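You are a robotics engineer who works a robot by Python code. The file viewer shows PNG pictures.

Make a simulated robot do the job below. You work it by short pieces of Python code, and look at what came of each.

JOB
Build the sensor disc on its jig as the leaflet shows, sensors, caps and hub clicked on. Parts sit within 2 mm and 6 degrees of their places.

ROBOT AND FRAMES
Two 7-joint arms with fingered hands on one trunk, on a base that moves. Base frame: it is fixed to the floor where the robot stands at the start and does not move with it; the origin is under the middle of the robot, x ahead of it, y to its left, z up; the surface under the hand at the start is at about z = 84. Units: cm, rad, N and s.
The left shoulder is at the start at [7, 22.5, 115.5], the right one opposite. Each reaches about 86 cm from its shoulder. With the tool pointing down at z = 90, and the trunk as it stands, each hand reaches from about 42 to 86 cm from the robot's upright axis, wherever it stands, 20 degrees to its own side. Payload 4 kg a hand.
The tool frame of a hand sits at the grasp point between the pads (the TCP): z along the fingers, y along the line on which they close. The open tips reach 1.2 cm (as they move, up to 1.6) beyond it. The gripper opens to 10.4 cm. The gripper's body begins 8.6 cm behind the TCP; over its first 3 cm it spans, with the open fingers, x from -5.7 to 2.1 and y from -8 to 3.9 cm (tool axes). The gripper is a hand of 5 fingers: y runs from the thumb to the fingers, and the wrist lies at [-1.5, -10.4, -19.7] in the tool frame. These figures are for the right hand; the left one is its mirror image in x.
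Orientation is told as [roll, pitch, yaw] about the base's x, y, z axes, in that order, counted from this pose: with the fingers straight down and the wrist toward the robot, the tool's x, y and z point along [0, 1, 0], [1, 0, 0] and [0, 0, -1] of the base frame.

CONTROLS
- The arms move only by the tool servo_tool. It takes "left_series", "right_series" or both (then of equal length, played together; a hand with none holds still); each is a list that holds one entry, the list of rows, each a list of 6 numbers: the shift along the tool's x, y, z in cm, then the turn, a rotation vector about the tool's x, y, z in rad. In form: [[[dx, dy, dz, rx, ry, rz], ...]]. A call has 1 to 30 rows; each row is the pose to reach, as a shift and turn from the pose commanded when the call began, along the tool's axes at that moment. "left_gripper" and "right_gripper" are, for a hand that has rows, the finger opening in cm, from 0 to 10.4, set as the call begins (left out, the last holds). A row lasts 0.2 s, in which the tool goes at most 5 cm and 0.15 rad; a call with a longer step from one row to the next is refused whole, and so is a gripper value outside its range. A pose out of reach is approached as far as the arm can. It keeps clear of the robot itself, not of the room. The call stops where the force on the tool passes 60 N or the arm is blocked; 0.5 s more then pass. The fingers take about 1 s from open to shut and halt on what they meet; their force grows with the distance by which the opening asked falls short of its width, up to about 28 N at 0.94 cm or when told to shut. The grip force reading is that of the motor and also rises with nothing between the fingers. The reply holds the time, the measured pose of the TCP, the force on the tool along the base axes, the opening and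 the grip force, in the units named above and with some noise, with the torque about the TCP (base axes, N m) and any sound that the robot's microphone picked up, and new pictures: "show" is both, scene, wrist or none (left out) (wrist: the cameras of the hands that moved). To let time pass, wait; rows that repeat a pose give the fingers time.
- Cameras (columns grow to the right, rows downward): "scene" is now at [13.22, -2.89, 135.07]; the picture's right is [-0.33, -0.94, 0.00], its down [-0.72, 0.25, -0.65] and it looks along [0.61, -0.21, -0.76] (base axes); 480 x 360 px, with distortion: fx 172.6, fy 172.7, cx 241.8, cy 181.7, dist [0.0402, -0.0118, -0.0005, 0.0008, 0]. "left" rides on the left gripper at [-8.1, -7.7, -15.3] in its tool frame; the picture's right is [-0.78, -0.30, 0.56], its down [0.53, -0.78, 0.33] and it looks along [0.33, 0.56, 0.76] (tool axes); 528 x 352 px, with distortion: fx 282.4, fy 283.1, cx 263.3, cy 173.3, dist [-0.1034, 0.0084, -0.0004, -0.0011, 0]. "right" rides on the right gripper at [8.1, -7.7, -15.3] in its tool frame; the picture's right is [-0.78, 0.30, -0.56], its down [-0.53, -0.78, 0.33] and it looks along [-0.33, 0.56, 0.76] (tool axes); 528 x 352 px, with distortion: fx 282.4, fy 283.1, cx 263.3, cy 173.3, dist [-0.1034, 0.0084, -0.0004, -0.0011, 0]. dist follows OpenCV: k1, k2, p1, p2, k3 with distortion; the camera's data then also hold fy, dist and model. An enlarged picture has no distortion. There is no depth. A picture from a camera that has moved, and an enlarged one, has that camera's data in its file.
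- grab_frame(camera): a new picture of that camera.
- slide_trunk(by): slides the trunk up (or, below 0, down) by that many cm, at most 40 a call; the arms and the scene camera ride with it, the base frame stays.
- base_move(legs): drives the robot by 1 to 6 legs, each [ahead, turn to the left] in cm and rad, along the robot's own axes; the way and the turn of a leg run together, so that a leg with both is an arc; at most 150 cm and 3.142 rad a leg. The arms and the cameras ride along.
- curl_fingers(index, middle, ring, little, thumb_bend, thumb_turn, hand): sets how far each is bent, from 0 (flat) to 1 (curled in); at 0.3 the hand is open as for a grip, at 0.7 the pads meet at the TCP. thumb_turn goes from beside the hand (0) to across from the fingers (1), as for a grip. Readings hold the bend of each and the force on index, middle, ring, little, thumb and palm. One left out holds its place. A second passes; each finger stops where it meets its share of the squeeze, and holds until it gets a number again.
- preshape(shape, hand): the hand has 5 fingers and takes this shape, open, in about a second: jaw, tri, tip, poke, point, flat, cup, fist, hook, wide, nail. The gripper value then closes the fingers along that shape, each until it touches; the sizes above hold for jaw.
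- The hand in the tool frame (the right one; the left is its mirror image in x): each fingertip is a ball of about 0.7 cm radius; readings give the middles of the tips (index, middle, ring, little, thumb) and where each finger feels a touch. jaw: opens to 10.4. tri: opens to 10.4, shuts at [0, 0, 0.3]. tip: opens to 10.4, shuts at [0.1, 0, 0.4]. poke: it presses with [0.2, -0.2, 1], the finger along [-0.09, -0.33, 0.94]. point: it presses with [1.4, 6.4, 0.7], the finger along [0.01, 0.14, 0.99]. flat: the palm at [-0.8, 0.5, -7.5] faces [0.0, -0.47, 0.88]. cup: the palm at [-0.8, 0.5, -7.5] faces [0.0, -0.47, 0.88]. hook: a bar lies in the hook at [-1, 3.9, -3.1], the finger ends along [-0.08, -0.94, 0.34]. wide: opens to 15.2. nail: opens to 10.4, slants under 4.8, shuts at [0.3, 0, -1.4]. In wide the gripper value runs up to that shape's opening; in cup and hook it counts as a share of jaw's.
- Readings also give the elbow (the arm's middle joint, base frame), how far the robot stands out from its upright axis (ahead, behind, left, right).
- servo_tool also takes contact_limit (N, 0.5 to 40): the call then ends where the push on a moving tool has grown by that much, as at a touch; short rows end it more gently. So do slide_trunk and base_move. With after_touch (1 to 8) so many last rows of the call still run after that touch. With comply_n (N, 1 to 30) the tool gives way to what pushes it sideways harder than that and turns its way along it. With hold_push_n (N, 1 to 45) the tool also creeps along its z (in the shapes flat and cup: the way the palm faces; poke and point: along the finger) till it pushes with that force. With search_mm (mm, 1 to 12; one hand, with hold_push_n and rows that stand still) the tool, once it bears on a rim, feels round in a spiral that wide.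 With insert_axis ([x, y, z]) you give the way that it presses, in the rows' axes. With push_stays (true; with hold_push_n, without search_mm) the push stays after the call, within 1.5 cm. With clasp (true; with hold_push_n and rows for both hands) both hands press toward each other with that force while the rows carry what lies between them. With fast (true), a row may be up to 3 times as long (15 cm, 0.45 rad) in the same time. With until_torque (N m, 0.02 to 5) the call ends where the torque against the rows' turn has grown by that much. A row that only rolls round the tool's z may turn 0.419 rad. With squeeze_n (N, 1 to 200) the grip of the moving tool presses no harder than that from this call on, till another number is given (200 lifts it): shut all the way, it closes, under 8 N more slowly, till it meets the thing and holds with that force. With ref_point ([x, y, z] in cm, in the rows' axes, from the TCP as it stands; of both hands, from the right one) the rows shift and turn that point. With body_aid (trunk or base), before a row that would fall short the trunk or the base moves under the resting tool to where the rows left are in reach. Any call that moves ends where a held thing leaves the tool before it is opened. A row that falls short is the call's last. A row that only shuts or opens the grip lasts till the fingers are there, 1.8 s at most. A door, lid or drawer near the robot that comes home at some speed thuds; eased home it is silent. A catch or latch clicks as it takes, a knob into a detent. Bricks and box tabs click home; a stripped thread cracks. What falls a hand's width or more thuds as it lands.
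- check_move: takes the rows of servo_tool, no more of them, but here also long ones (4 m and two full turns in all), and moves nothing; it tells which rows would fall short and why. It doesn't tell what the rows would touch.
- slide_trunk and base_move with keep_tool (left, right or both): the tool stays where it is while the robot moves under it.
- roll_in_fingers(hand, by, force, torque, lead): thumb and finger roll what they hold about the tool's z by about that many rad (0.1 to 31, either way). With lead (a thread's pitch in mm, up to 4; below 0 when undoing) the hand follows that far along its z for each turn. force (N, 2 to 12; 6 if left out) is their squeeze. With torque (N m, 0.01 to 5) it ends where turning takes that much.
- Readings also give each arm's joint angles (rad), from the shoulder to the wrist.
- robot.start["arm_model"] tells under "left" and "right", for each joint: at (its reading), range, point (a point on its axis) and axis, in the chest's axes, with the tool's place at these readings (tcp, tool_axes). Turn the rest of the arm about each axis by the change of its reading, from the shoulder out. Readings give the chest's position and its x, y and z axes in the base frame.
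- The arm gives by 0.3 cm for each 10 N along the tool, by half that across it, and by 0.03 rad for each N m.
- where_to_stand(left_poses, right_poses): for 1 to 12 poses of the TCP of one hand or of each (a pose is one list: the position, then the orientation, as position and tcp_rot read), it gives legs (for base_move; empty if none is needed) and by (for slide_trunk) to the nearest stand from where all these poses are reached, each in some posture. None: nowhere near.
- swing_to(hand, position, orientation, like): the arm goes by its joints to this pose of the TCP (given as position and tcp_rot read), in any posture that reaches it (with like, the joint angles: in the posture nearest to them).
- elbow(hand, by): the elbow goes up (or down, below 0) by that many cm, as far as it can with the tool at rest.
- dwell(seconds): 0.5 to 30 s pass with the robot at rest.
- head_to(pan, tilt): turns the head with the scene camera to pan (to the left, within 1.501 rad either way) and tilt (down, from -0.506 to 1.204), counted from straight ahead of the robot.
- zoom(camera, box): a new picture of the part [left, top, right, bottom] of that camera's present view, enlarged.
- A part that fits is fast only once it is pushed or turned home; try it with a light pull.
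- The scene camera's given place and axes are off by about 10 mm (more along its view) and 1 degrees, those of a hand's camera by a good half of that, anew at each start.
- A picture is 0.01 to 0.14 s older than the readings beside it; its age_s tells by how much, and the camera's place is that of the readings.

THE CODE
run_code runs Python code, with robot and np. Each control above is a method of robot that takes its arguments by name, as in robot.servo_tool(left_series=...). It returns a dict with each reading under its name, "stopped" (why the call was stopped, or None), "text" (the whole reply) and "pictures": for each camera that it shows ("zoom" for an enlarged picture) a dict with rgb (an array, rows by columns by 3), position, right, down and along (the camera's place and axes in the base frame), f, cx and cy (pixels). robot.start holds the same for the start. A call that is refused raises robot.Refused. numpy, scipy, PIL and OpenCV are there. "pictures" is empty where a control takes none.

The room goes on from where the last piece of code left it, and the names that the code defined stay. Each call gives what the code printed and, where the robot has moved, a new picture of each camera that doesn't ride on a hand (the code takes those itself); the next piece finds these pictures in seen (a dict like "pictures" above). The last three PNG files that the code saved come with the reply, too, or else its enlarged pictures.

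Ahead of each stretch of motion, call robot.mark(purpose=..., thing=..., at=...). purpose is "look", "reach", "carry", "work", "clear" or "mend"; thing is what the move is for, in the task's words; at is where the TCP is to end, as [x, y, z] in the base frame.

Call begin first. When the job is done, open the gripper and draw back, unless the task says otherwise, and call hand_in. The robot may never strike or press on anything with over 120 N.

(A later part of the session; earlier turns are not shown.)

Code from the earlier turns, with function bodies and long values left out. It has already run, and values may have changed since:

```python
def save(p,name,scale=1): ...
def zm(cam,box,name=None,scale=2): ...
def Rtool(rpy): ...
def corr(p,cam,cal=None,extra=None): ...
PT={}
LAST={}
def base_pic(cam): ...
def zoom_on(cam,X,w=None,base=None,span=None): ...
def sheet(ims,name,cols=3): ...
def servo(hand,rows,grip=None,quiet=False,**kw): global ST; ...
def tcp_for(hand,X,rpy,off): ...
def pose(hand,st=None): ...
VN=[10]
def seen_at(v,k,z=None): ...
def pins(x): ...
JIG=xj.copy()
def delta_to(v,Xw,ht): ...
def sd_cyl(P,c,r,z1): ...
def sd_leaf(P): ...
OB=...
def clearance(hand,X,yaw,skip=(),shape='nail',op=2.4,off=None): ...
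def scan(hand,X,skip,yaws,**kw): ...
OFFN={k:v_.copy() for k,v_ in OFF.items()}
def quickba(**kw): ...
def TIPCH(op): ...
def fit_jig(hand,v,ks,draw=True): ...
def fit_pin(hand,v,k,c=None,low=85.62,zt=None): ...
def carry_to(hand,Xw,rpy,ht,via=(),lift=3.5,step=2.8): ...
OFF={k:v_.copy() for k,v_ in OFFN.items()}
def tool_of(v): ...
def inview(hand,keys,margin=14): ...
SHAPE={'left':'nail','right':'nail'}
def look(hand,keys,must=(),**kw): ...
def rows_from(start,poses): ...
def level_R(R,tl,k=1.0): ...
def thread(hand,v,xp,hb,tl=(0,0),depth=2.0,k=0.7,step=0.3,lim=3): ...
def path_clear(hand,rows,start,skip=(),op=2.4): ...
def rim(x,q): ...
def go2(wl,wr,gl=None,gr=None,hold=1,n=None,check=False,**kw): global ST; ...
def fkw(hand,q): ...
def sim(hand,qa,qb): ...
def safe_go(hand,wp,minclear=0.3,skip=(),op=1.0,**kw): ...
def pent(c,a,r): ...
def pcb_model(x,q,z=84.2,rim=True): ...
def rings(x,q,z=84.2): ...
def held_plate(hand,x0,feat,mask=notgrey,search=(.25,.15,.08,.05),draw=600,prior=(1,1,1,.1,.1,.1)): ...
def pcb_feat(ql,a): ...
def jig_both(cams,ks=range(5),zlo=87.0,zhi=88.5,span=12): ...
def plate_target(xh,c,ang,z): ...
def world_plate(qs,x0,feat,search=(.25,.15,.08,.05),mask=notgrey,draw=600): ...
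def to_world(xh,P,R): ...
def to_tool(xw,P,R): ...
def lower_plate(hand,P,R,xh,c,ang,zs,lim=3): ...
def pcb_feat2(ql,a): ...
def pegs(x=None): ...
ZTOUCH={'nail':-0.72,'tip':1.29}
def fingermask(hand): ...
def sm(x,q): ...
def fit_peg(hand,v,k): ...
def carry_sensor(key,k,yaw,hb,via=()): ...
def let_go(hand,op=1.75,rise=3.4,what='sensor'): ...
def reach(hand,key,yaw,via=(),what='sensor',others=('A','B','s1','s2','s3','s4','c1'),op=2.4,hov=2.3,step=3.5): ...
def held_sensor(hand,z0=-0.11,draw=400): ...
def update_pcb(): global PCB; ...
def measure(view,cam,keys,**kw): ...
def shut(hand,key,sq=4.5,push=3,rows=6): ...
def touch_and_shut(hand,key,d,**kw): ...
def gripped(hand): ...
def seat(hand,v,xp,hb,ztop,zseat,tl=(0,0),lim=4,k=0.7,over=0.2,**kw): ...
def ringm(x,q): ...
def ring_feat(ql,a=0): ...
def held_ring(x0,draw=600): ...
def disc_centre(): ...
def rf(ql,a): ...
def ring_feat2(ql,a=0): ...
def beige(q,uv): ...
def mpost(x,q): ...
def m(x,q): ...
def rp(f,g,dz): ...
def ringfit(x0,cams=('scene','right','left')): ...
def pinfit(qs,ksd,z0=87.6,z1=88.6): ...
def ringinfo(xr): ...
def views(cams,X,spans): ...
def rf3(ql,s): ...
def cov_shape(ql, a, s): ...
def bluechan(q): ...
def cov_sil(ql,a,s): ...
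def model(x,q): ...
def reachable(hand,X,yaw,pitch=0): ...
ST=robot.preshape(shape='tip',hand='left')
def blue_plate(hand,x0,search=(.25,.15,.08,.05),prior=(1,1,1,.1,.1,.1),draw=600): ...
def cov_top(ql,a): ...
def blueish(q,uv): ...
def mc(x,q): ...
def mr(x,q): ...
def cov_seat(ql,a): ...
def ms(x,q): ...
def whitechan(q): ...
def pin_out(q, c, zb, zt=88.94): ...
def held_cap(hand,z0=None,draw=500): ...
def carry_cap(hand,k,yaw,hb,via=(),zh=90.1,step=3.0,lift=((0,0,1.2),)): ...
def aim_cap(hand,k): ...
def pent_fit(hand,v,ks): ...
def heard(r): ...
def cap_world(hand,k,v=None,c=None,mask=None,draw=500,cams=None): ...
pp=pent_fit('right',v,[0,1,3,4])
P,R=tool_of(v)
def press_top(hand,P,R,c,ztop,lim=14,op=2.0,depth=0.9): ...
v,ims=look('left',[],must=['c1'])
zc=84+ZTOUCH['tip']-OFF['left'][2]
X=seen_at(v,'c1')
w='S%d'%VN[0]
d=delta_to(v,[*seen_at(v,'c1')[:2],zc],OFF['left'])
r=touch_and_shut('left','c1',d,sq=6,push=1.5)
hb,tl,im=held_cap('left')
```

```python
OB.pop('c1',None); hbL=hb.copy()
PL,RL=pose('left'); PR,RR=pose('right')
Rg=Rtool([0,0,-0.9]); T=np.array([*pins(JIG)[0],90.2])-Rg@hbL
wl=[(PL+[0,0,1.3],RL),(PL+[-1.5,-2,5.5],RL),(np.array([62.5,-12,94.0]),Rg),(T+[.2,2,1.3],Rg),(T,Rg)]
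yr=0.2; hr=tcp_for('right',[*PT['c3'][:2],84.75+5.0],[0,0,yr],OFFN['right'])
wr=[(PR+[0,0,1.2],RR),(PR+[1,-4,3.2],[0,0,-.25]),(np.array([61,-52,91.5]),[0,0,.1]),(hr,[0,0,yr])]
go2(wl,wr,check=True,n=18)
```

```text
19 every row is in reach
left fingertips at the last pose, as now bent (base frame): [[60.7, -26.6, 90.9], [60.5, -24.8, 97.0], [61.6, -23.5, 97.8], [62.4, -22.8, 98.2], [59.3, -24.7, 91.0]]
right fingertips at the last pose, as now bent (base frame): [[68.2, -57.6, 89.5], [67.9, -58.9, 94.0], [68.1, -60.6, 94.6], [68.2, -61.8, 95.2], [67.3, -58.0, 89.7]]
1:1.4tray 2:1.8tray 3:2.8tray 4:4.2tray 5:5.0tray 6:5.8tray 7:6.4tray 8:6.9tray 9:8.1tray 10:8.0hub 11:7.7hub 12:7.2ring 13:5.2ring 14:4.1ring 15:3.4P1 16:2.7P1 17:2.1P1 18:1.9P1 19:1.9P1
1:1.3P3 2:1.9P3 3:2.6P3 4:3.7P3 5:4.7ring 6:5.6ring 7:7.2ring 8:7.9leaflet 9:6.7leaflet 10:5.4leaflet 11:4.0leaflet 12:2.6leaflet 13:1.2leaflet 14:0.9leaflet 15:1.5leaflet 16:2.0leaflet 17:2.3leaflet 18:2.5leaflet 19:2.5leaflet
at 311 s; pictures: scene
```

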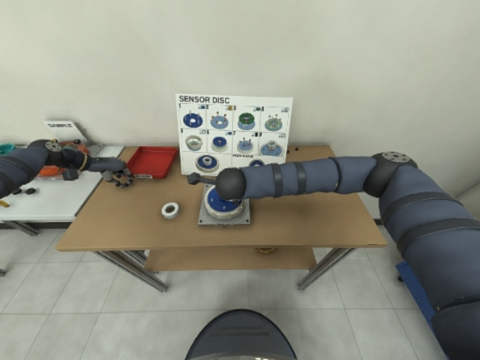

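```python
wr=[(PR+[0,0,1.2],RR),(PR+[.5,-4,3.2],[0,0,-.25]),(np.array([59.5,-55.5,91.5]),[0,0,.05]),(hr,[0,0,yr])]
go2(wl,wr,check=True,n=18)
robot.mark(purpose='carry',thing='cap',at=list((T-[0,0,2]).round(1)))
go2(wl,wr,gr=2.4,n=18)
v,xp,hb,tl=aim_cap('left',0); pp=pent_fit('left',v,[1,3,4]); print(pp[0],xp)
base_pic('scene'); save(zoom_on('scene',[56,-27.7,88.5],span=14),'c.png',2)
```

```text
19 every row is in reach
left fingertips at the last pose, as now bent (base frame): [[60.7, -26.6, 90.9], [60.5, -24.8, 97.0], [61.6, -23.5, 97.8], [62.4, -22.8, 98.2], [59.3, -24.7, 91.0]]
right fingertips at the last pose, as now bent (base frame): [[68.2, -57.6, 89.5], [67.9, -58.9, 94.0], [68.1, -60.6, 94.6], [68.2, -61.8, 95.2], [67.3, -58.0, 89.7]]
1:1.4tray 2:1.8tray 3:2.8tray 4:4.2tray 5:5.0tray 6:5.8tray 7:6.4tray 8:6.9tray 9:8.1tray 10:8.0hub 11:7.7hub 12:7.2ring 13:5.2ring 14:4.1ring 15:3.4P1 16:2.7P1 17:2.1P1 18:1.9P1 19:1.9P1
1:1.3P3 2:2.0P3 3:2.8P3 4:4.1P3 5:5.0ring 6:6.4ring 7:8.6ring 8:8.6leaflet 9:7.4leaflet 10:6.3leaflet 11:5.5leaflet 12:4.9leaflet 13:4.0leaflet 14:3.1leaflet 15:2.9leaflet 16:2.8leaflet 17:2.6leaflet 18:2.5leaflet 19:2.5leaflet
t 315.5 left [59.77, -25.52, 91.33] [0.0, 0.0, -0.901] F [-0.4, 0.3, 0.6] T [0.01, 0.03, -0.01] open 1.0 grip 3.4 ff [2.0, 0.0, 0.0, 0.0, 2.0, 0.1] stopped None
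    left_touch: [[0.02, 0.71, 0.38], -, -, -, [0.0, -0.5, 0.4]] | left joints allow a turn about the tool's z of: [2.967, -2.793] | right joints allow a turn about the tool's z of: [2.269, -1.396]
t 315.5 right [68.06, -58.13, 88.03] [0.005, -0.004, 0.2] F [-0.2, -0.4, -0.3] T [0.03, 0.01, -0.01] open 2.36 grip 0.0 ff [0.0, 0.0, 0.1, 0.0, 0.1, 0.0] stopped None
    left_touch: [[0.02, 0.71, 0.38], -, -, -, [0.0, -0.5, 0.4]] | left joints allow a turn about the tool's z of: [2.967, -2.793] | right joints allow a turn about the tool's z of: [2.269, -1.396]
held cap [-0.0, 0.051, -0.29, 0.018, -0.008, 0.64] rms 0.007 inl 0.44
pin [ 59.88 -25.53] d [-0.01 -0.04] rms 0.009 inl 0.66
cap bottom [ 59.96 -25.51  90.04] False
1 [-0.01 -0.05] 0.92
3 [-0.02 -0.06] 0.79
4 [-0.02 -0.04] 0.61
jig [ 55.97 -27.79   0.52] res 0.009
[ 59.87 -25.53] [ 59.88 -25.53]
at 316 s; pictures: scene, a.png, b.png, c.png
```

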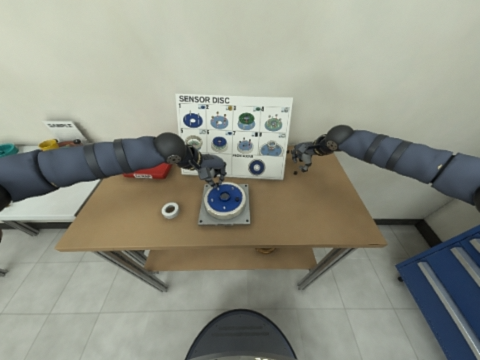

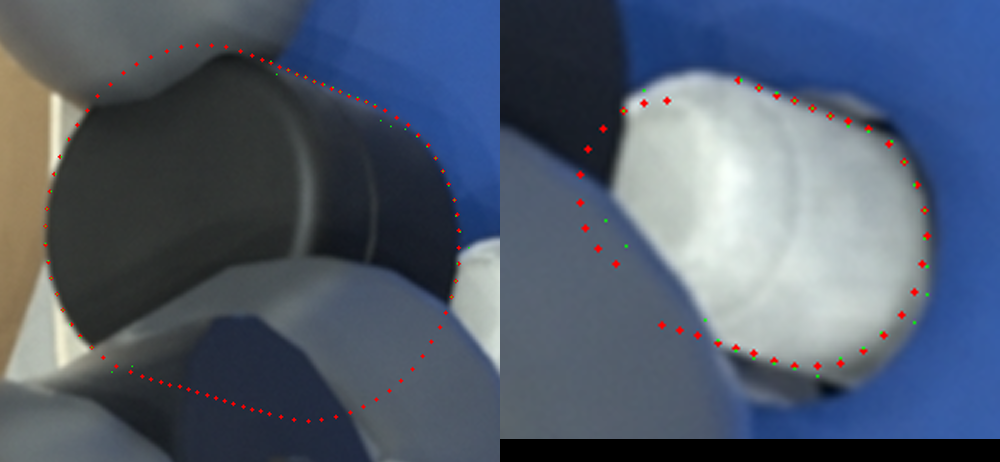

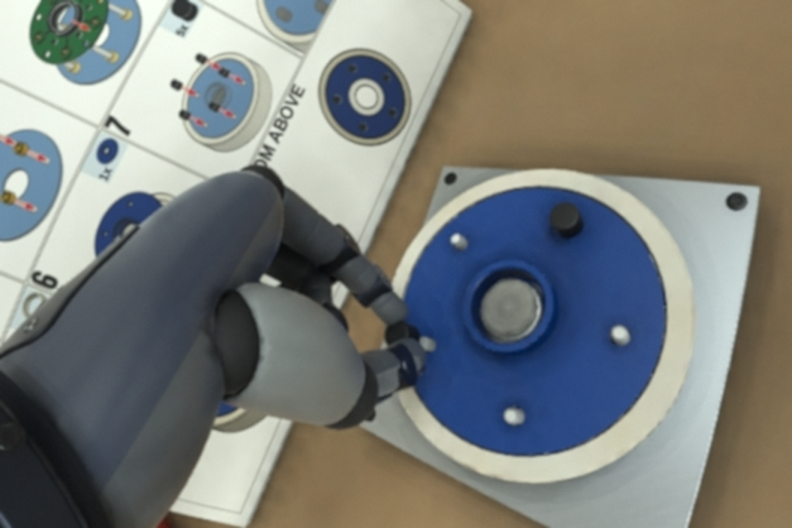

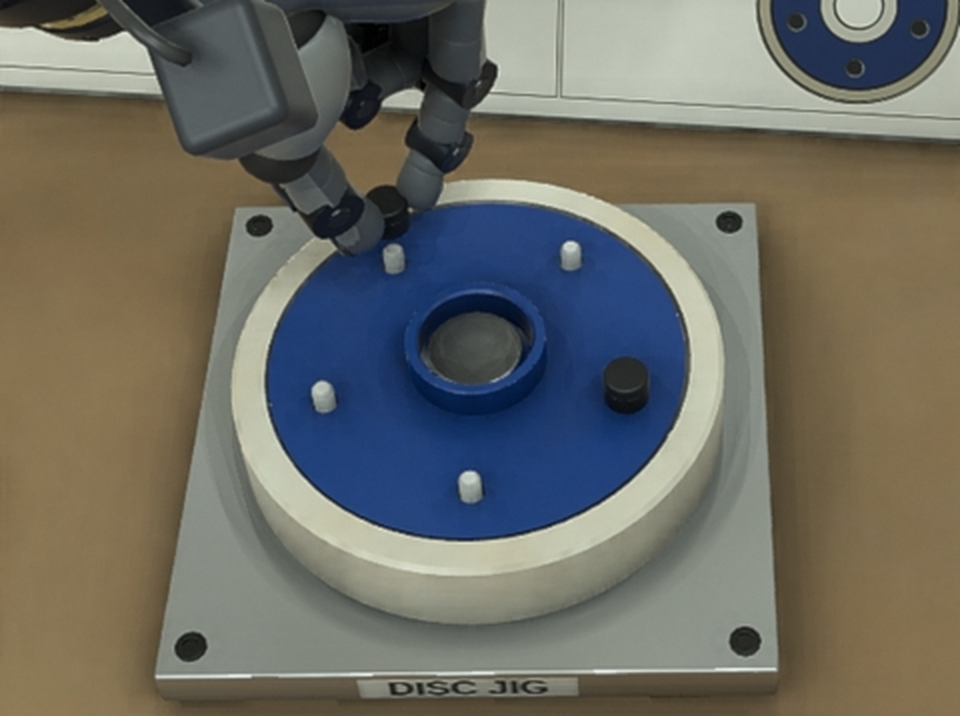

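```python
x,im=cap_world('left',2,v=v,c=pp[2])
r=seat('left',v,xp,hb,88.96,88.4,tl=(0,0),lim=3,over=0.05); print(heard(r))
base_pic('left'); hb2,tl2,im2=held_cap('left'); sheet(im+im2,'a.png',2)
P,R=pose('left'); print(P+R@hb2)
if not heard(r) and (P+R@hb2)[2]<88.65:
    robot.mark(purpose='work',thing='cap',at=list((P-[0,0,.25]).round(1)))
    r=servo('left',[[0]*6]*2+[[0,0,z,0,0,0] for z in np.arange(.1,.81,.1)],grip=0,squeeze_n=14,contact_limit=12); print(heard(r))
    v,_=look('left',['A','B','C','D'],quiet=True); quickba(); pp=pent_fit('left',v,[1,3,4]); x,im=cap_world('left',0,v=v,c=pp[0]); sheet(im,'b.png',1)
```

```text
cap on P3 d [ 0.01 -0.01] bottom z 88.195 tilt [0.01 0.01] rms 0.012 inl 0.84
t 317.6 left [59.84, -25.57, 89.76] [0.0, 0.0, -0.901] F [-1.1, -0.2, 2.6] T [-0.01, 0.0, 0.02] open 1.0 grip 3.3 ff [2.5, 0.0, 0.0, 0.0, 3.3, 0.1] stopped None
    left_touch: [[0.13, 0.66, 0.38], -, -, -, [0.12, -0.58, 0.36]] | left joints allow a turn about the tool's z of: [2.967, -2.793]
bottom at [ 59.91 -25.67  88.35] over the seat by -0.05 (reading 0.07)
[]
held cap [0.028, 0.127, -0.29, -0.008, 0.012, 0.658] rms 0.006 inl 0.31
[ 59.96 -25.65  88.35]
t 319.7 left [59.73, -25.69, 89.45] [0.001, -0.003, -0.905] F [-3.3, 1.1, 13.3] T [0.08, 0.08, -0.01] open 0.86 grip 14.3 ff [12.2, 0.1, 0.0, 0.0, 23.0, 0.0] stopped None
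    left_touch: [[-0.02, 0.69, 0.45], -, -, -, [-0.03, -0.84, 0.59]] | left joints allow a turn about the tool's z of: [2.967, -2.618] | heard: snap
['heard: snap']
1 [ 0.04 -0.04] 0.82
3 [0.08 0.02] 0.82
4 [0.12 0.01] 0.76
jig [ 56.06 -27.75   0.51] res 0.012
cap on P1 d [0.01 0.01] bottom z 88.251 tilt [-0.05 -0.1 ] rms 0.013 inl 0.49
at 320 s; pictures: scene, a.png, b.png
```

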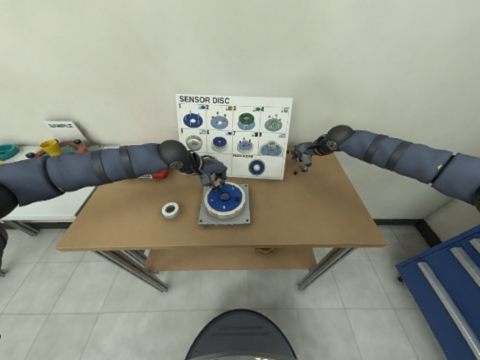

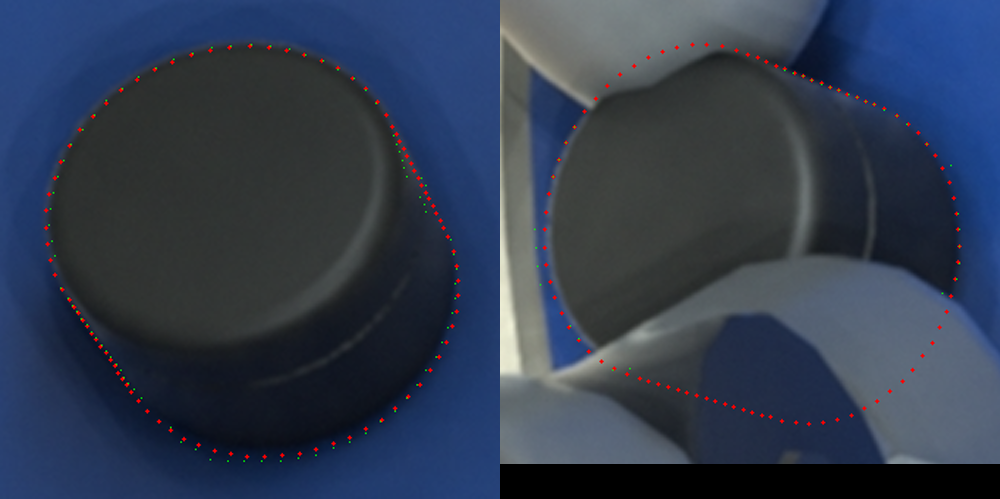

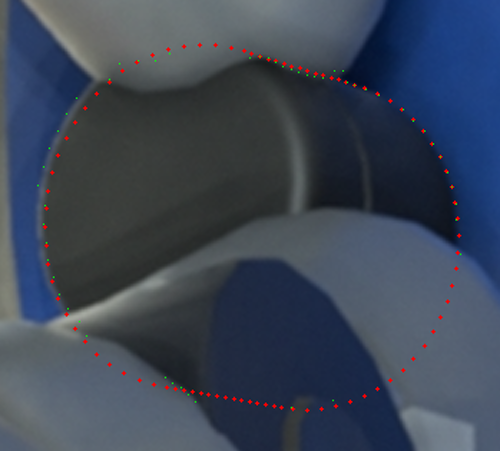

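```python
def tug(hand,up=0.62,sq=3):
    P,R=pose(hand); robot.mark(purpose='work',thing='cap',at=list((P+[0,0,up*.5]).round(1)))
    return servo(hand,[[0,0,-up*f,0,0,0] for f in (.35,.65,.85,1,1,1)],grip=0,squeeze_n=sq)
r=tug('left')
v,_=look('left',['A','B','C','D'],quiet=True); quickba(); pp=pent_fit('left',v,[1,3,4]); x,im=cap_world('left',0,v=v,c=pp[0]); sheet(im,'b.png',1)
```

```text
t 321.4 left [59.8, -25.62, 89.56] [-0.001, 0.002, -0.904] F [-2.8, -0.9, 2.3] T [0.03, 0.03, -0.01] open 1.21 grip 3.0 ff [2.8, 0.0, 0.0, 0.1, 3.7, 0.1] stopped None
    left_mean force: [-0.66, -0.72, 3.74] | left_touch: [[-0.04, 0.75, 0.38], -, -, -, [0.01, -0.82, 0.46]] | right_mean force: [0.09, -0.15, -0.17] | left joints allow a turn about the tool's z of: [2.967, -2.793]
1 [ 0.04 -0.03] 0.82
3 [0.06 0.02] 0.84
4 [0.1  0.01] 0.76
jig [ 56.05 -27.75   0.52] res 0.012
cap on P1 d [0. 0.] bottom z 88.271 tilt [-0.01 -0.09] rms 0.012 inl 0.51
at 321 s; pictures: scene, b.png
```

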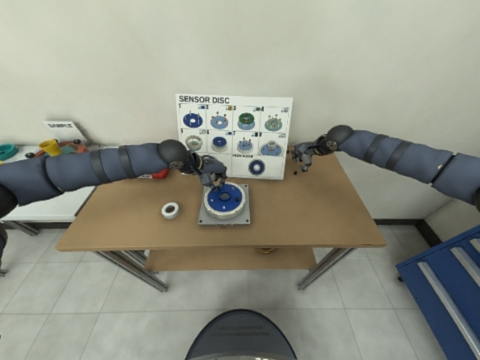

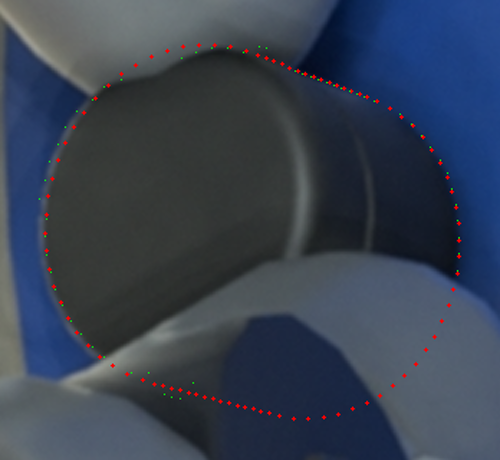

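```python
r=servo('left',[[0,0,-z,0,0,0] for z in (.15,.3,.42,.42,.42)])
v,_=look('left',['A','B','C','D'],quiet=True); quickba(); pp=pent_fit('left',v,[1,3,4]); x,im=cap_world('left',0,v=v,c=pp[0]); sheet(im,'b.png',1)
```

```text
t 322.4 left [59.75, -25.75, 89.8] [-0.001, 0.002, -0.902] F [-0.4, -0.7, -2.3] T [0.0, -0.01, 0.04] open 1.2 grip 2.9 ff [1.6, 0.0, 0.0, 0.1, 1.8, 0.0] stopped None
    left_mean force: [-1.13, -0.29, -1.61] | left_touch: [[-0.05, 0.59, 0.38], -, -, -, [0.1, -0.63, 0.24]] | right_mean force: [0.08, -0.06, -0.06] | left joints allow a turn about the tool's z of: [2.967, -2.793]
1 [0.08 0.04] 0.79
3 [0.09 0.04] 0.84
4 [0.1  0.06] 0.76
jig [ 56.08 -27.7    0.52] res 0.011
cap on P1 d [ 0. -0.] bottom z 88.265 tilt [ 0.   -0.05] rms 0.012 inl 0.54
at 322 s; pictures: scene, b.png
```

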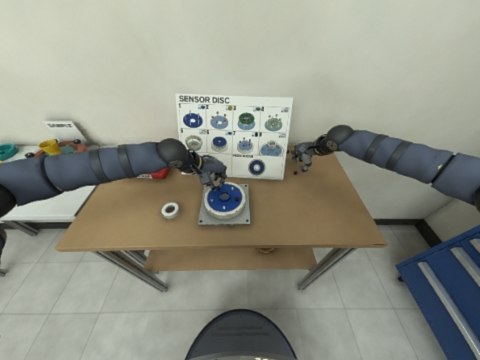

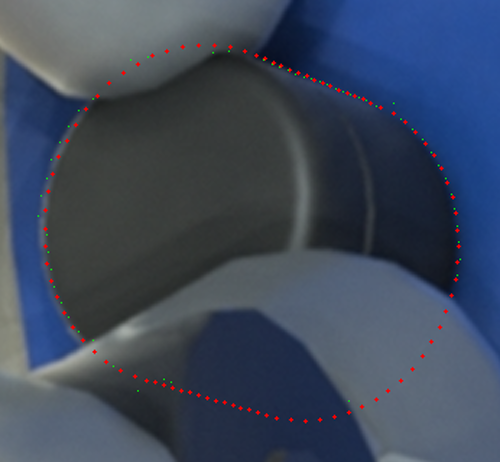

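```python
JIG[:3]=[56.05,-27.74,0.518]
OB['P1']=lambda P:sd_cyl(P,pins(JIG)[0],.66,89.25)
SHAPE['right']='tip'; OFF['right']=np.array([0.03,-0.08,0.35])
print('open tip clearance',clearance('right',pose('right')[0],0.2,shape='tip',op=10.4,off=np.zeros(3)))
r=let_go('left',op=2.0,rise=1.6,what='cap')
PL,RL=pose('left'); PR,RR=pose('right')
wl=[(PL+[-.3,1,2],RL),(np.array([57,-14,95.0]),[0,0,-.7]),(np.array([53,2,94.0]),[0,0,-.4])]
yr=0.3; hr=tcp_for('right',[*PT['c3'][:2],84.94+2.0],[0,0,yr],OFF['right']); wr=[(hr,[0,0,yr])]
print(clearance('right',[*PT['c3'][:2],84.94],yr,['c3'],shape='tip'))
robot.mark(purpose='reach',thing='cap',at=list((hr-[0,0,2]).round(1)))
ST=robot.preshape(shape='tip',hand='right')
go2(wl,wr,check=True); go2(wl,wr,gr=2.4)
v,ims=look('right',['B'],must=['c3']); quickba(); d=delta_to(v,[*seen_at(v,'c3')[:2],zc],OFF['right']); print(d); save(LAST['right'],'a.png',1.5)
base_pic('scene'); save(zoom_on('scene',[56,-27.7,88.5],span=14),'c.png',2)
```

```text
open tip clearance (2.2284482702090864, 'leaflet')
(2.48374332031494, 'leaflet')
13 every row is in reach
left fingertips at the last pose, as now bent (base frame): [[54.3, 1.2, 93.5], [52.8, 2.9, 98.6], [53.1, 4.5, 99.4], [53.4, 5.5, 100.0], [51.1, 2.6, 93.7]]
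right fingertips at the last pose, as now bent (base frame): [[73.5, -56.1, 87.2], [67.8, -58.8, 92.2], [67.9, -60.5, 93.0], [68.1, -61.6, 93.7], [62.1, -59.6, 87.3]]
1:2.2P1 2:3.2P1 3:3.8P1 4:5.3ring 5:6.6ring 6:7.9hub 7:7.8hub 8:7.7hub 9:7.8hub 10:8.4hub 11:9.2hub 12:9.7hub 13:9.7hub
1:2.0c3 2:2.0c3 3:2.0c3 4:1.9c3 5:1.8c3 6:1.8c3 7:1.7c3 8:1.7c3 9:1.6c3 10:1.6c3 11:1.6c3 12:1.5c3 13:1.5c3
t 328.7 left [52.7, 1.89, 93.95] [-0.003, 0.006, -0.399] F [0.0, -0.2, 0.5] T [-0.02, 0.0, 0.0] open 1.8 grip 0.1 ff [0.0, 0.1, 0.0, 0.1, 0.0, 0.0] stopped None
    left joints allow a turn about the tool's z of: [3.491, -2.269] | right joints allow a turn about the tool's z of: [2.443, -1.222]
t 328.7 right [67.99, -57.84, 87.6] [0.003, 0.002, 0.299] F [-0.5, 0.5, -0.3] T [0.03, 0.0, -0.03] open 2.34 grip 0.1 ff [0.0, 0.1, 0.0, 0.0, 0.1, 0.1] stopped None
    left joints allow a turn about the tool's z of: [3.491, -2.269] | right joints allow a turn about the tool's z of: [2.443, -1.222]
R99 c3 [ 67.79 -57.98   0.64] d [-0.04 -0.06] rms 0.011 inl 0.92
[-0.05 -0.05  2.16]
at 329 s; pictures: scene, a.png, c.png
```

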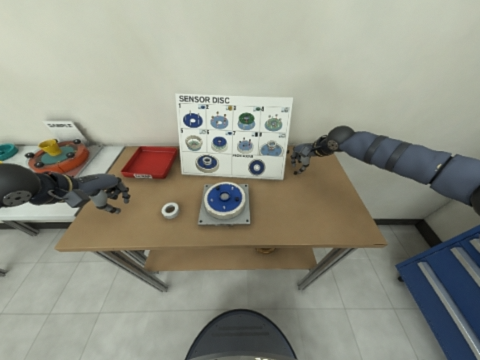

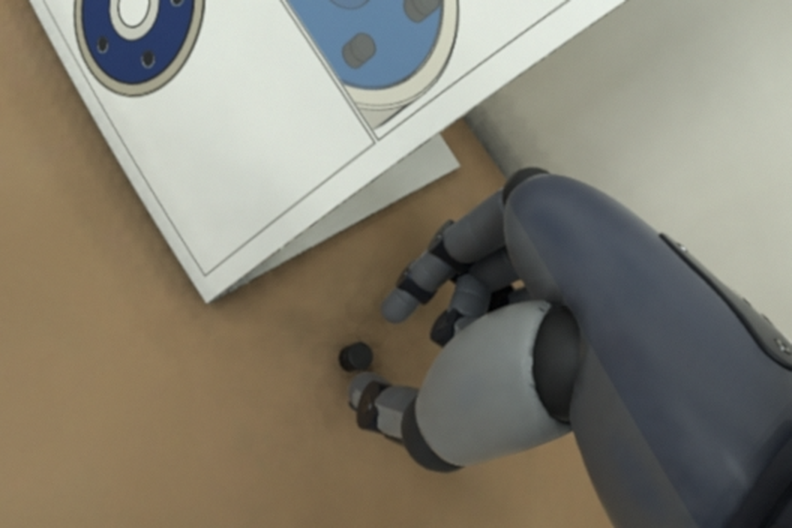

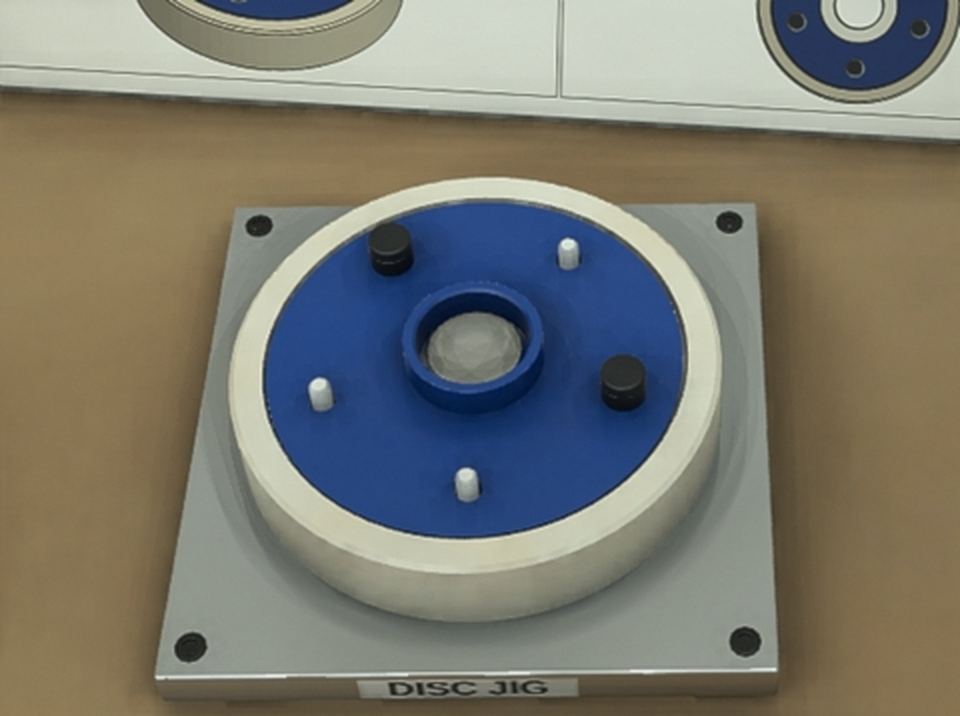

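```python
q=corr(zm('right',[100,40,364,216]),'right'); save(q,'c.png',2); QST=q
r=touch_and_shut('right','c3',d,sq=6,push=1.5)
base_pic('right'); hb,tl,im=held_cap('right'); print(hb,gripped('right'))
assert gripped('right')
OB.pop('c3',None)
scan('right',[*pins(JIG)[3],89.16],['P4','ring'],np.arange(.4,1.5,.1),shape='tip',op=2.0)
P,R=pose('right')
r=carry_cap('right',3,0.9,hb,via=[(P+[-2,0,4],R),(np.array([56,-48,93.0]),[0,0,.6])],zh=90.2,step=3.3)
v,xp,hb,tl=aim_cap('right',3); pp=pent_fit('right',v,[1,4]); print(pp[3],xp)
```

```text
TCP [ 67.91 -57.98  85.24] off-centre [-0.02  0.07] touch [[0.37, 2.15, 1.21], None, None, None, None] True
t 333.2 right [67.91, -57.95, 85.29] [0.003, 0.0, 0.299] F [0.6, -0.5, 2.0] T [0.02, 0.0, -0.04] open 0.76 grip 5.8 ff [6.6, 0.0, 0.0, 0.0, 5.8, 0.0] stopped None
    left_mean force: [0.18, 0.06, 0.08] | right_mean force: [-0.33, -0.02, 1.39] | right_touch: [[0.09, 0.56, 0.59], -, -, -, [-0.02, -0.74, 0.41]] | right joints allow a turn about the tool's z of: [2.443, -1.222]
held cap [-0.066, 0.022, -0.29, -0.007, 0.01, 0.636] rms 0.003 inl 0.38
[ 0.02 -0.08  1.29] True
0.4:0.1 collar  0.5:0.3 collar  0.6:0.5 collar  0.7:0.7 collar  0.8:0.9 collar  0.9:1.1 collar  1.0:1.3 collar  1.1:1.5 collar  1.2:1.6 collar  1.3:1.8 collar  1.4:2.0 collar
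17 rows; least clearance (1.68, 'P4', 17)
t 337.2 right [51.53, -27.0, 91.36] [0.003, 0.005, 0.898] F [0.0, -0.4, -0.4] T [0.02, 0.01, -0.01] open 0.72 grip 6.5 ff [5.3, 0.0, 0.1, 0.0, 5.5, 0.0] stopped None
    right_touch: [[0.16, 0.6, 0.59], -, -, -, [0.05, -0.65, 0.38]] | right joints allow a turn about the tool's z of: [2.443, -3.316]
held cap [-0.077, 0.032, -0.29, 0.001, 0.031, 0.651] rms 0.002 inl 0.42
pin [ 51.64 -27.21] d [0.07 0.04] rms 0.011 inl 0.55
cap bottom [ 51.45 -27.11  90.16] True
1 [0. 0.] 0.0
4 [-0.04  0.01] 0.74
jig [ 56.03 -27.72   0.52] res 0.0
[ 51.54 -27.24] [ 51.64 -27.21]
at 337 s; pictures: scene, c.png, a.png, b.png
```

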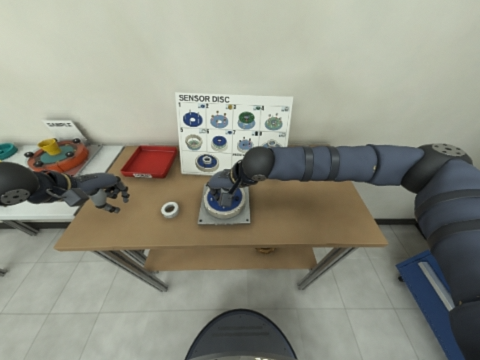

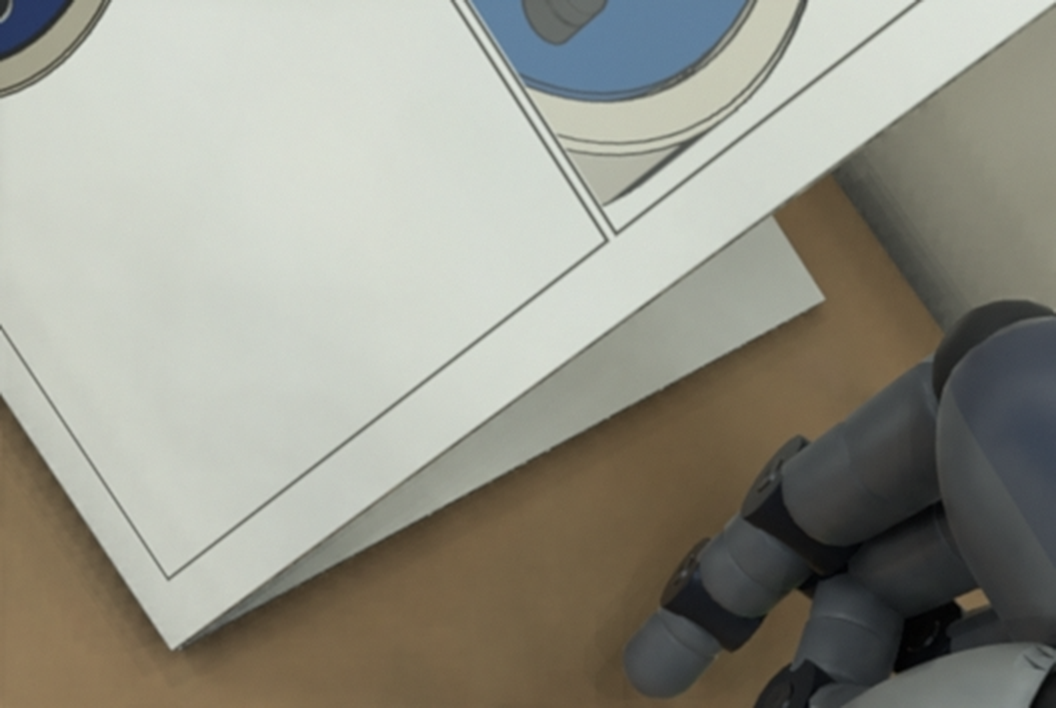

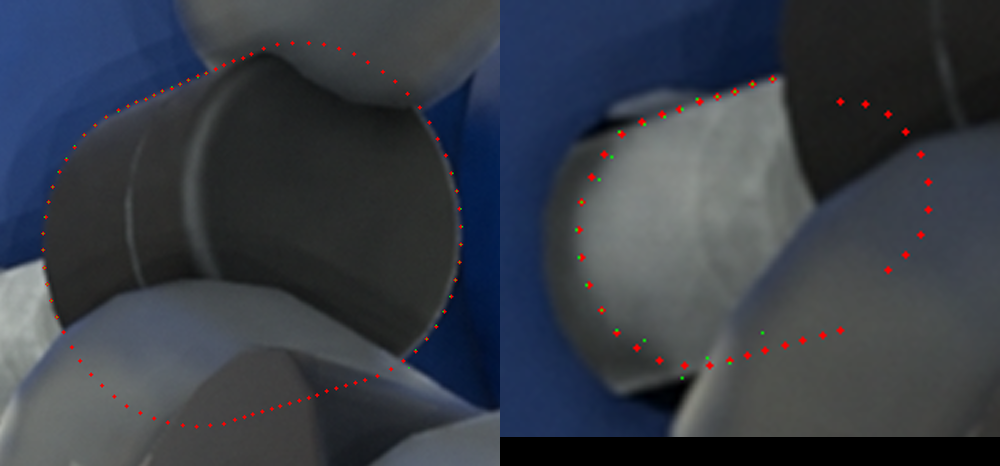

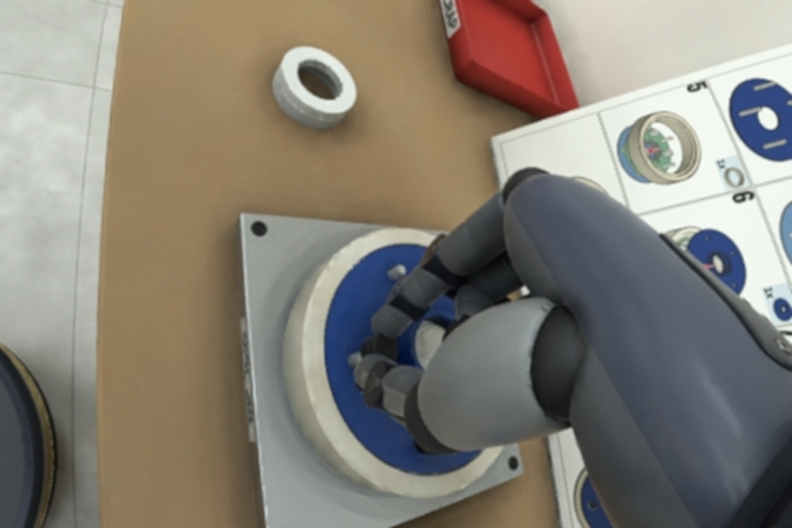

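```python
def click_cap(hand,v,xt,hb,tl=(0,0)):
    r=seat(hand,v,xt,hb,88.96,88.42,tl=tl,lim=3,over=0.05); snap=heard(r)
    base_pic(hand); hb2,tl2,im2=held_cap(hand); sheet(im2,'a.png',1); P,R=pose(hand); zb=(P+R@hb2)[2]; print('bottom',zb)
    assert zb<88.62 and np.abs(tl2).max()<0.15,'not on the pin'
    robot.mark(purpose='work',thing='cap',at=list((P-[0,0,.25]).round(1)))
    if not snap:
        r=servo(hand,[[0]*6]*2+[[0,0,z,0,0,0] for z in np.arange(.1,.81,.1)],grip=0,squeeze_n=14,contact_limit=12); snap=heard(r); print(snap)
    return snap
def light_pull(hand,k):
    up=0.38+0.05*max(ST[hand+'_force'][2],0)
    r=servo(hand,[[0,0,-up*f,0,0,0] for f in (.3,.6,.85,1,1,1)],grip=0,squeeze_n=3.5); print('pull',r[hand+'_mean force'])
    v,_=look(hand,['A','B','C','D'],quiet=True); quickba(); x,im=cap_world(hand,k,v=v); sheet(im,'b.png',1); return r
snap=click_cap('right',v,np.array([51.58,-27.23]),hb,tl=(0,.02))
if snap: r=light_pull('right',3)
```

```text
t 339.3 right [51.62, -27.18, 89.65] [-0.003, -0.015, 0.897] F [0.0, 0.6, 0.8] T [-0.05, 0.02, 0.0] open 0.95 grip 3.4 ff [3.2, 0.1, 0.0, 0.0, 3.4, 0.0] stopped None
    right_touch: [[0.06, 0.69, 0.47], -, -, -, [0.04, -0.67, 0.3]] | right joints allow a turn about the tool's z of: [2.443, -3.316]
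bottom at [ 51.61 -27.22  88.4 ] over the seat by -0.02 (reading -0.06)
held cap [-0.047, 0.053, -0.29, 0.004, 0.009, 0.654] rms 0.007 inl 0.41
bottom 88.40142494086712
t 342.0 right [51.73, -27.15, 89.59] [-0.008, -0.021, 0.899] F [-0.6, -0.3, 2.9] T [0.02, 0.05, -0.01] open 0.84 grip 14.2 ff [13.4, 0.0, 0.0, 0.0, 14.3, 0.0] stopped stopped in row 10 (right hand): the force on the tool changed by as much as was asked; the commanded pose now lies on the row's line, as far along as the tool got
    right_touch: [[0.16, 0.47, 0.38], -, -, -, [0.01, -0.75, 0.35]] | right joints allow a turn about the tool's z of: [2.443, -3.316] | stopped in row 10 (right hand): the force on the tool changed by as much as was asked; the commanded pose now lies on the row's line, as far along as the tool got
[]
at 342 s; pictures: scene, a.png
```

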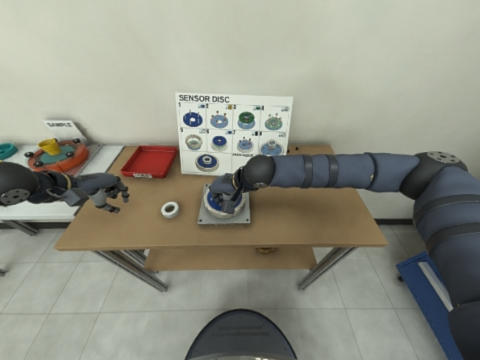

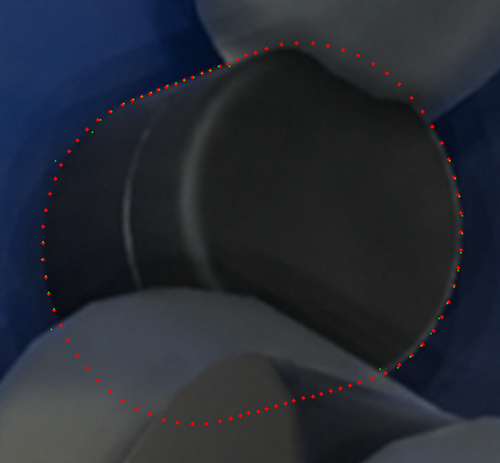

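```python
print(ST['text'])
v,_=look('right',['A','B','C','D'],quiet=True); quickba(); pp=pent_fit('right',v,[4]); x,im=cap_world('right',3,v=v,c=pp[3]); hb2,tl2,im2=held_cap('right'); sheet(im+im2,'a.png',2); print(tool_of(v)[0])
save(zoom_on('right',[*pp[3],89.0],span=7),'b.png',2)
```

```text
time: 342.0
left_position: [52.63, 1.78, 93.99]
left_tcp_rot: [-0.003, 0.005, -0.397]
left_force: [0.5, -0.4, 0.0]
left_wrist_torque: [-0.01, 0.01, 0.01]
left_opening: 1.8
left_grasp_force: 0.1
left_shape: tip
left_bend: [0.61, 0.93, 0.95, 0.96, 0.62, 1.0]
left_finger forces: [0.0, 0.0, 0.0, 0.1, 0.0, 0.0]
left_fingertips: [[0.0, 1.72, 0.43], [0.88, -0.44, -4.75], [2.45, -0.78, -5.46], [3.59, -0.79, -6.09], [-0.07, -1.72, 0.27]]
left_joint angles: [1.459, 1.573, -1.546, 2.222, 1.248, -0.909, 0.466]
left_elbow: [19.93, 27.22, 116.3]
right_position: [51.73, -27.15, 89.59]
right_tcp_rot: [-0.008, -0.021, 0.899]
right_force: [-0.6, -0.3, 2.9]
right_wrist_torque: [0.02, 0.05, -0.01]
right_opening: 0.84
right_grasp_force: 14.2
right_shape: tip
right_bend: [0.68, 1.0, 1.0, 1.0, 0.67, 1.0]
right_finger forces: [13.4, 0.0, 0.0, 0.0, 14.3, 0.0]
right_fingertips: [[0.1, 0.89, 0.43], [-0.8, -0.18, -5.77], [-2.56, -0.52, -6.52], [-3.66, -0.56, -7.0], [-0.01, -1.2, 0.2]]
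right_touch: [[0.16, 0.47, 0.38], -, -, -, [0.01, -0.75, 0.35]]
right_joint angles: [1.428, 0.468, -1.635, 1.939, 1.037, -0.922, 0.609]
right_elbow: [38.01, -66.22, 111.61]
right joints allow a turn about the tool's z of: [2.443, -3.316]
trunk travel left (down, up): [-65.7, 28.3]
robot x, y, heading: [5.42, -27.16, -0.11]
stands out: [52.7, 27.0, 62.2, 41.7]
chest position: [4.98, -26.93, 116.17]
chest axes: [[0.994, -0.109, 0.0005], [0.109, 0.994, 0.0], [-0.0005, 0.0001, 1.0]]
head pan, tilt: [-0.002, 0.852]
stopped in row 10 (right hand): the force on the tool changed by as much as was asked; the commanded pose now lies on the row's line, as far along as the tool got
4 [-0.02  0.02] 0.63
jig [ 56.04 -27.72   0.52] res 0.0
cap on P4 d [0.1  0.02] bottom z 88.422 tilt [ 0.01 -0.  ] rms 0.010 inl 0.58
held cap [-0.034, -0.013, -0.29, 0.003, 0.027, 0.656] rms 0.006 inl 0.37
[ 51.7  -27.17  89.65]
at 342 s; pictures: a.png, b.png
```

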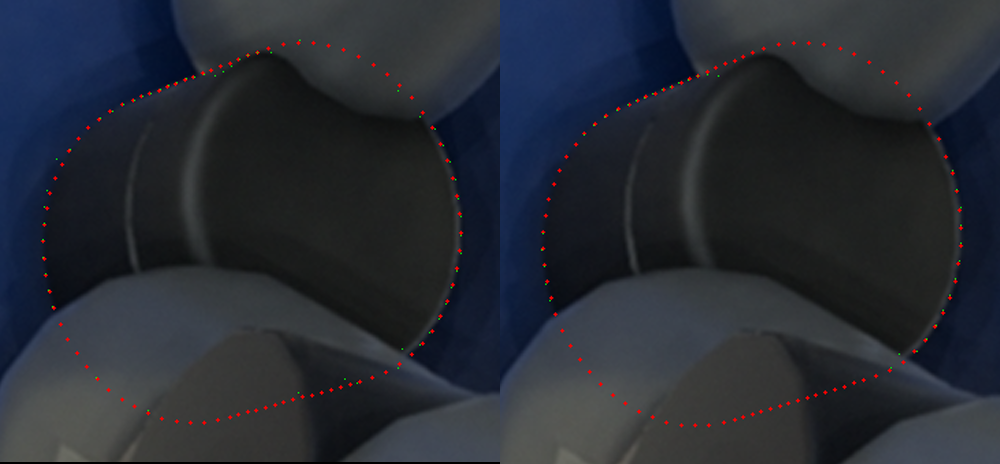

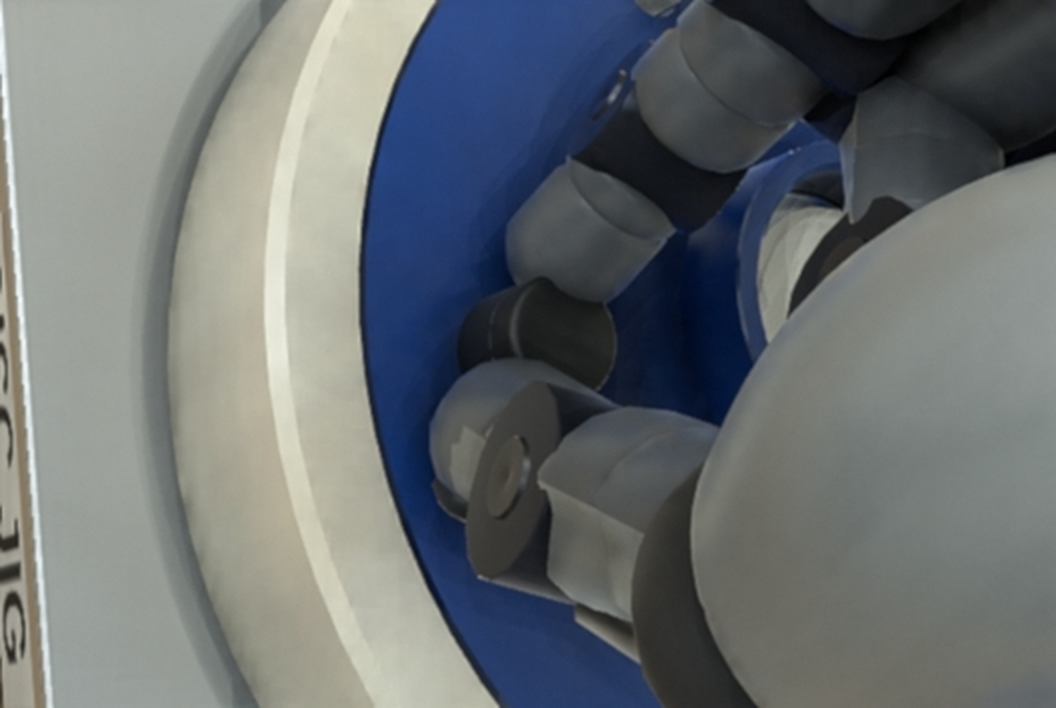

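```python
r=servo('right',[[0,0,z,0,0,0] for z in np.arange(.15,1.06,.15)],grip=0,squeeze_n=16,contact_limit=18); snap=heard(r); print(snap)
if snap: r=light_pull('right',3)
```

```text
t 344.1 right [51.67, -27.25, 89.22] [-0.002, -0.021, 0.9] F [0.7, 1.1, 0.9] T [0.0, -0.03, -0.02] open 0.45 grip 16.3 ff [0.0, 0.0, 0.0, 0.0, 0.1, 0.0] stopped stopped in row 7 (right hand): the force on the tool changed by as much as was asked; the commanded pose now lies on the row's line, as far along as the tool got
    right joints allow a turn about the tool's z of: [2.443, -3.316] | stopped in row 7 (right hand): the force on the tool changed by as much as was asked; the commanded pose now lies on the row's line, as far along as the tool got
[]
at 344 s; pictures: scene
```

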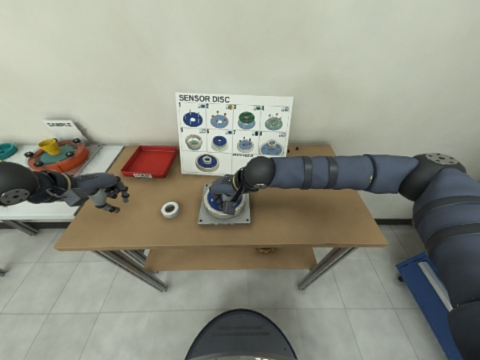

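```python
print(ST['text'])
v,_=look('right',['A','B','C','D'],quiet=True); quickba(); pp=pent_fit('right',v,[4]); x,im=cap_world('right',3,v=v,c=pp[3]); sheet(im,'a.png',2); print(tool_of(v)[0])
save(zoom_on('right',[*pp[3],89.0],span=7),'b.png',2)
base_pic('scene'); save(zoom_on('scene',[*pp[3],89.0]),'c.png',2)
```

```text
time: 344.1
left_position: [52.64, 1.8, 94.0]
left_tcp_rot: [-0.003, 0.005, -0.396]
left_force: [-0.6, 0.4, -0.5]
left_wrist_torque: [0.0, -0.01, 0.0]
left_opening: 1.8
left_grasp_force: 0.1
left_shape: tip
left_bend: [0.62, 0.93, 0.95, 0.96, 0.62, 1.0]
left_finger forces: [0.1, 0.1, 0.0, 0.0, 0.0, 0.0]
left_fingertips: [[0.0, 1.72, 0.43], [0.89, -0.38, -4.75], [2.45, -0.78, -5.46], [3.59, -0.79, -6.09], [-0.07, -1.72, 0.27]]
left_joint angles: [1.459, 1.573, -1.546, 2.222, 1.25, -0.911, 0.466]
left_elbow: [19.93, 27.22, 116.3]
right_position: [51.67, -27.25, 89.22]
right_tcp_rot: [-0.002, -0.021, 0.9]
right_force: [0.7, 1.1, 0.9]
right_wrist_torque: [0.0, -0.03, -0.02]
right_opening: 0.45
right_grasp_force: 16.3
right_shape: tip
right_bend: [0.73, 1.0, 1.0, 1.0, 0.74, 0.98]
right_finger forces: [0.0, 0.0, 0.0, 0.0, 0.1, 0.0]
right_fingertips: [[0.3, -0.06, 0.02], [-0.8, -0.18, -5.77], [-2.56, -0.52, -6.52], [-3.66, -0.56, -7.0], [1.02, 0.31, -0.2]]
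right_joint angles: [1.415, 0.469, -1.635, 1.934, 1.033, -0.915, 0.6]
right_elbow: [37.97, -66.56, 111.41]
right joints allow a turn about the tool's z of: [2.443, -3.316]
trunk travel left (down, up): [-65.7, 28.3]
robot x, y, heading: [5.43, -27.16, -0.108]
stands out: [52.7, 27.0, 62.3, 41.7]
chest position: [5.0, -26.91, 116.17]
chest axes: [[0.9941, -0.1088, 0.0005], [0.1088, 0.9941, -0.0002], [-0.0004, 0.0003, 1.0]]
head pan, tilt: [-0.002, 0.852]
stopped in row 7 (right hand): the force on the tool changed by as much as was asked; the commanded pose now lies on the row's line, as far along as the tool got
4 [-0.3 -0.1] 0.92
jig [ 55.89 -27.81   0.55] res 0.002
cap on P4 d [-0. -0.] bottom z 89.002 tilt [-0.14  0.04] rms 0.015 inl 0.41
[ 51.68 -27.16  89.24]
at 344 s; pictures: a.png, b.png, c.png
```

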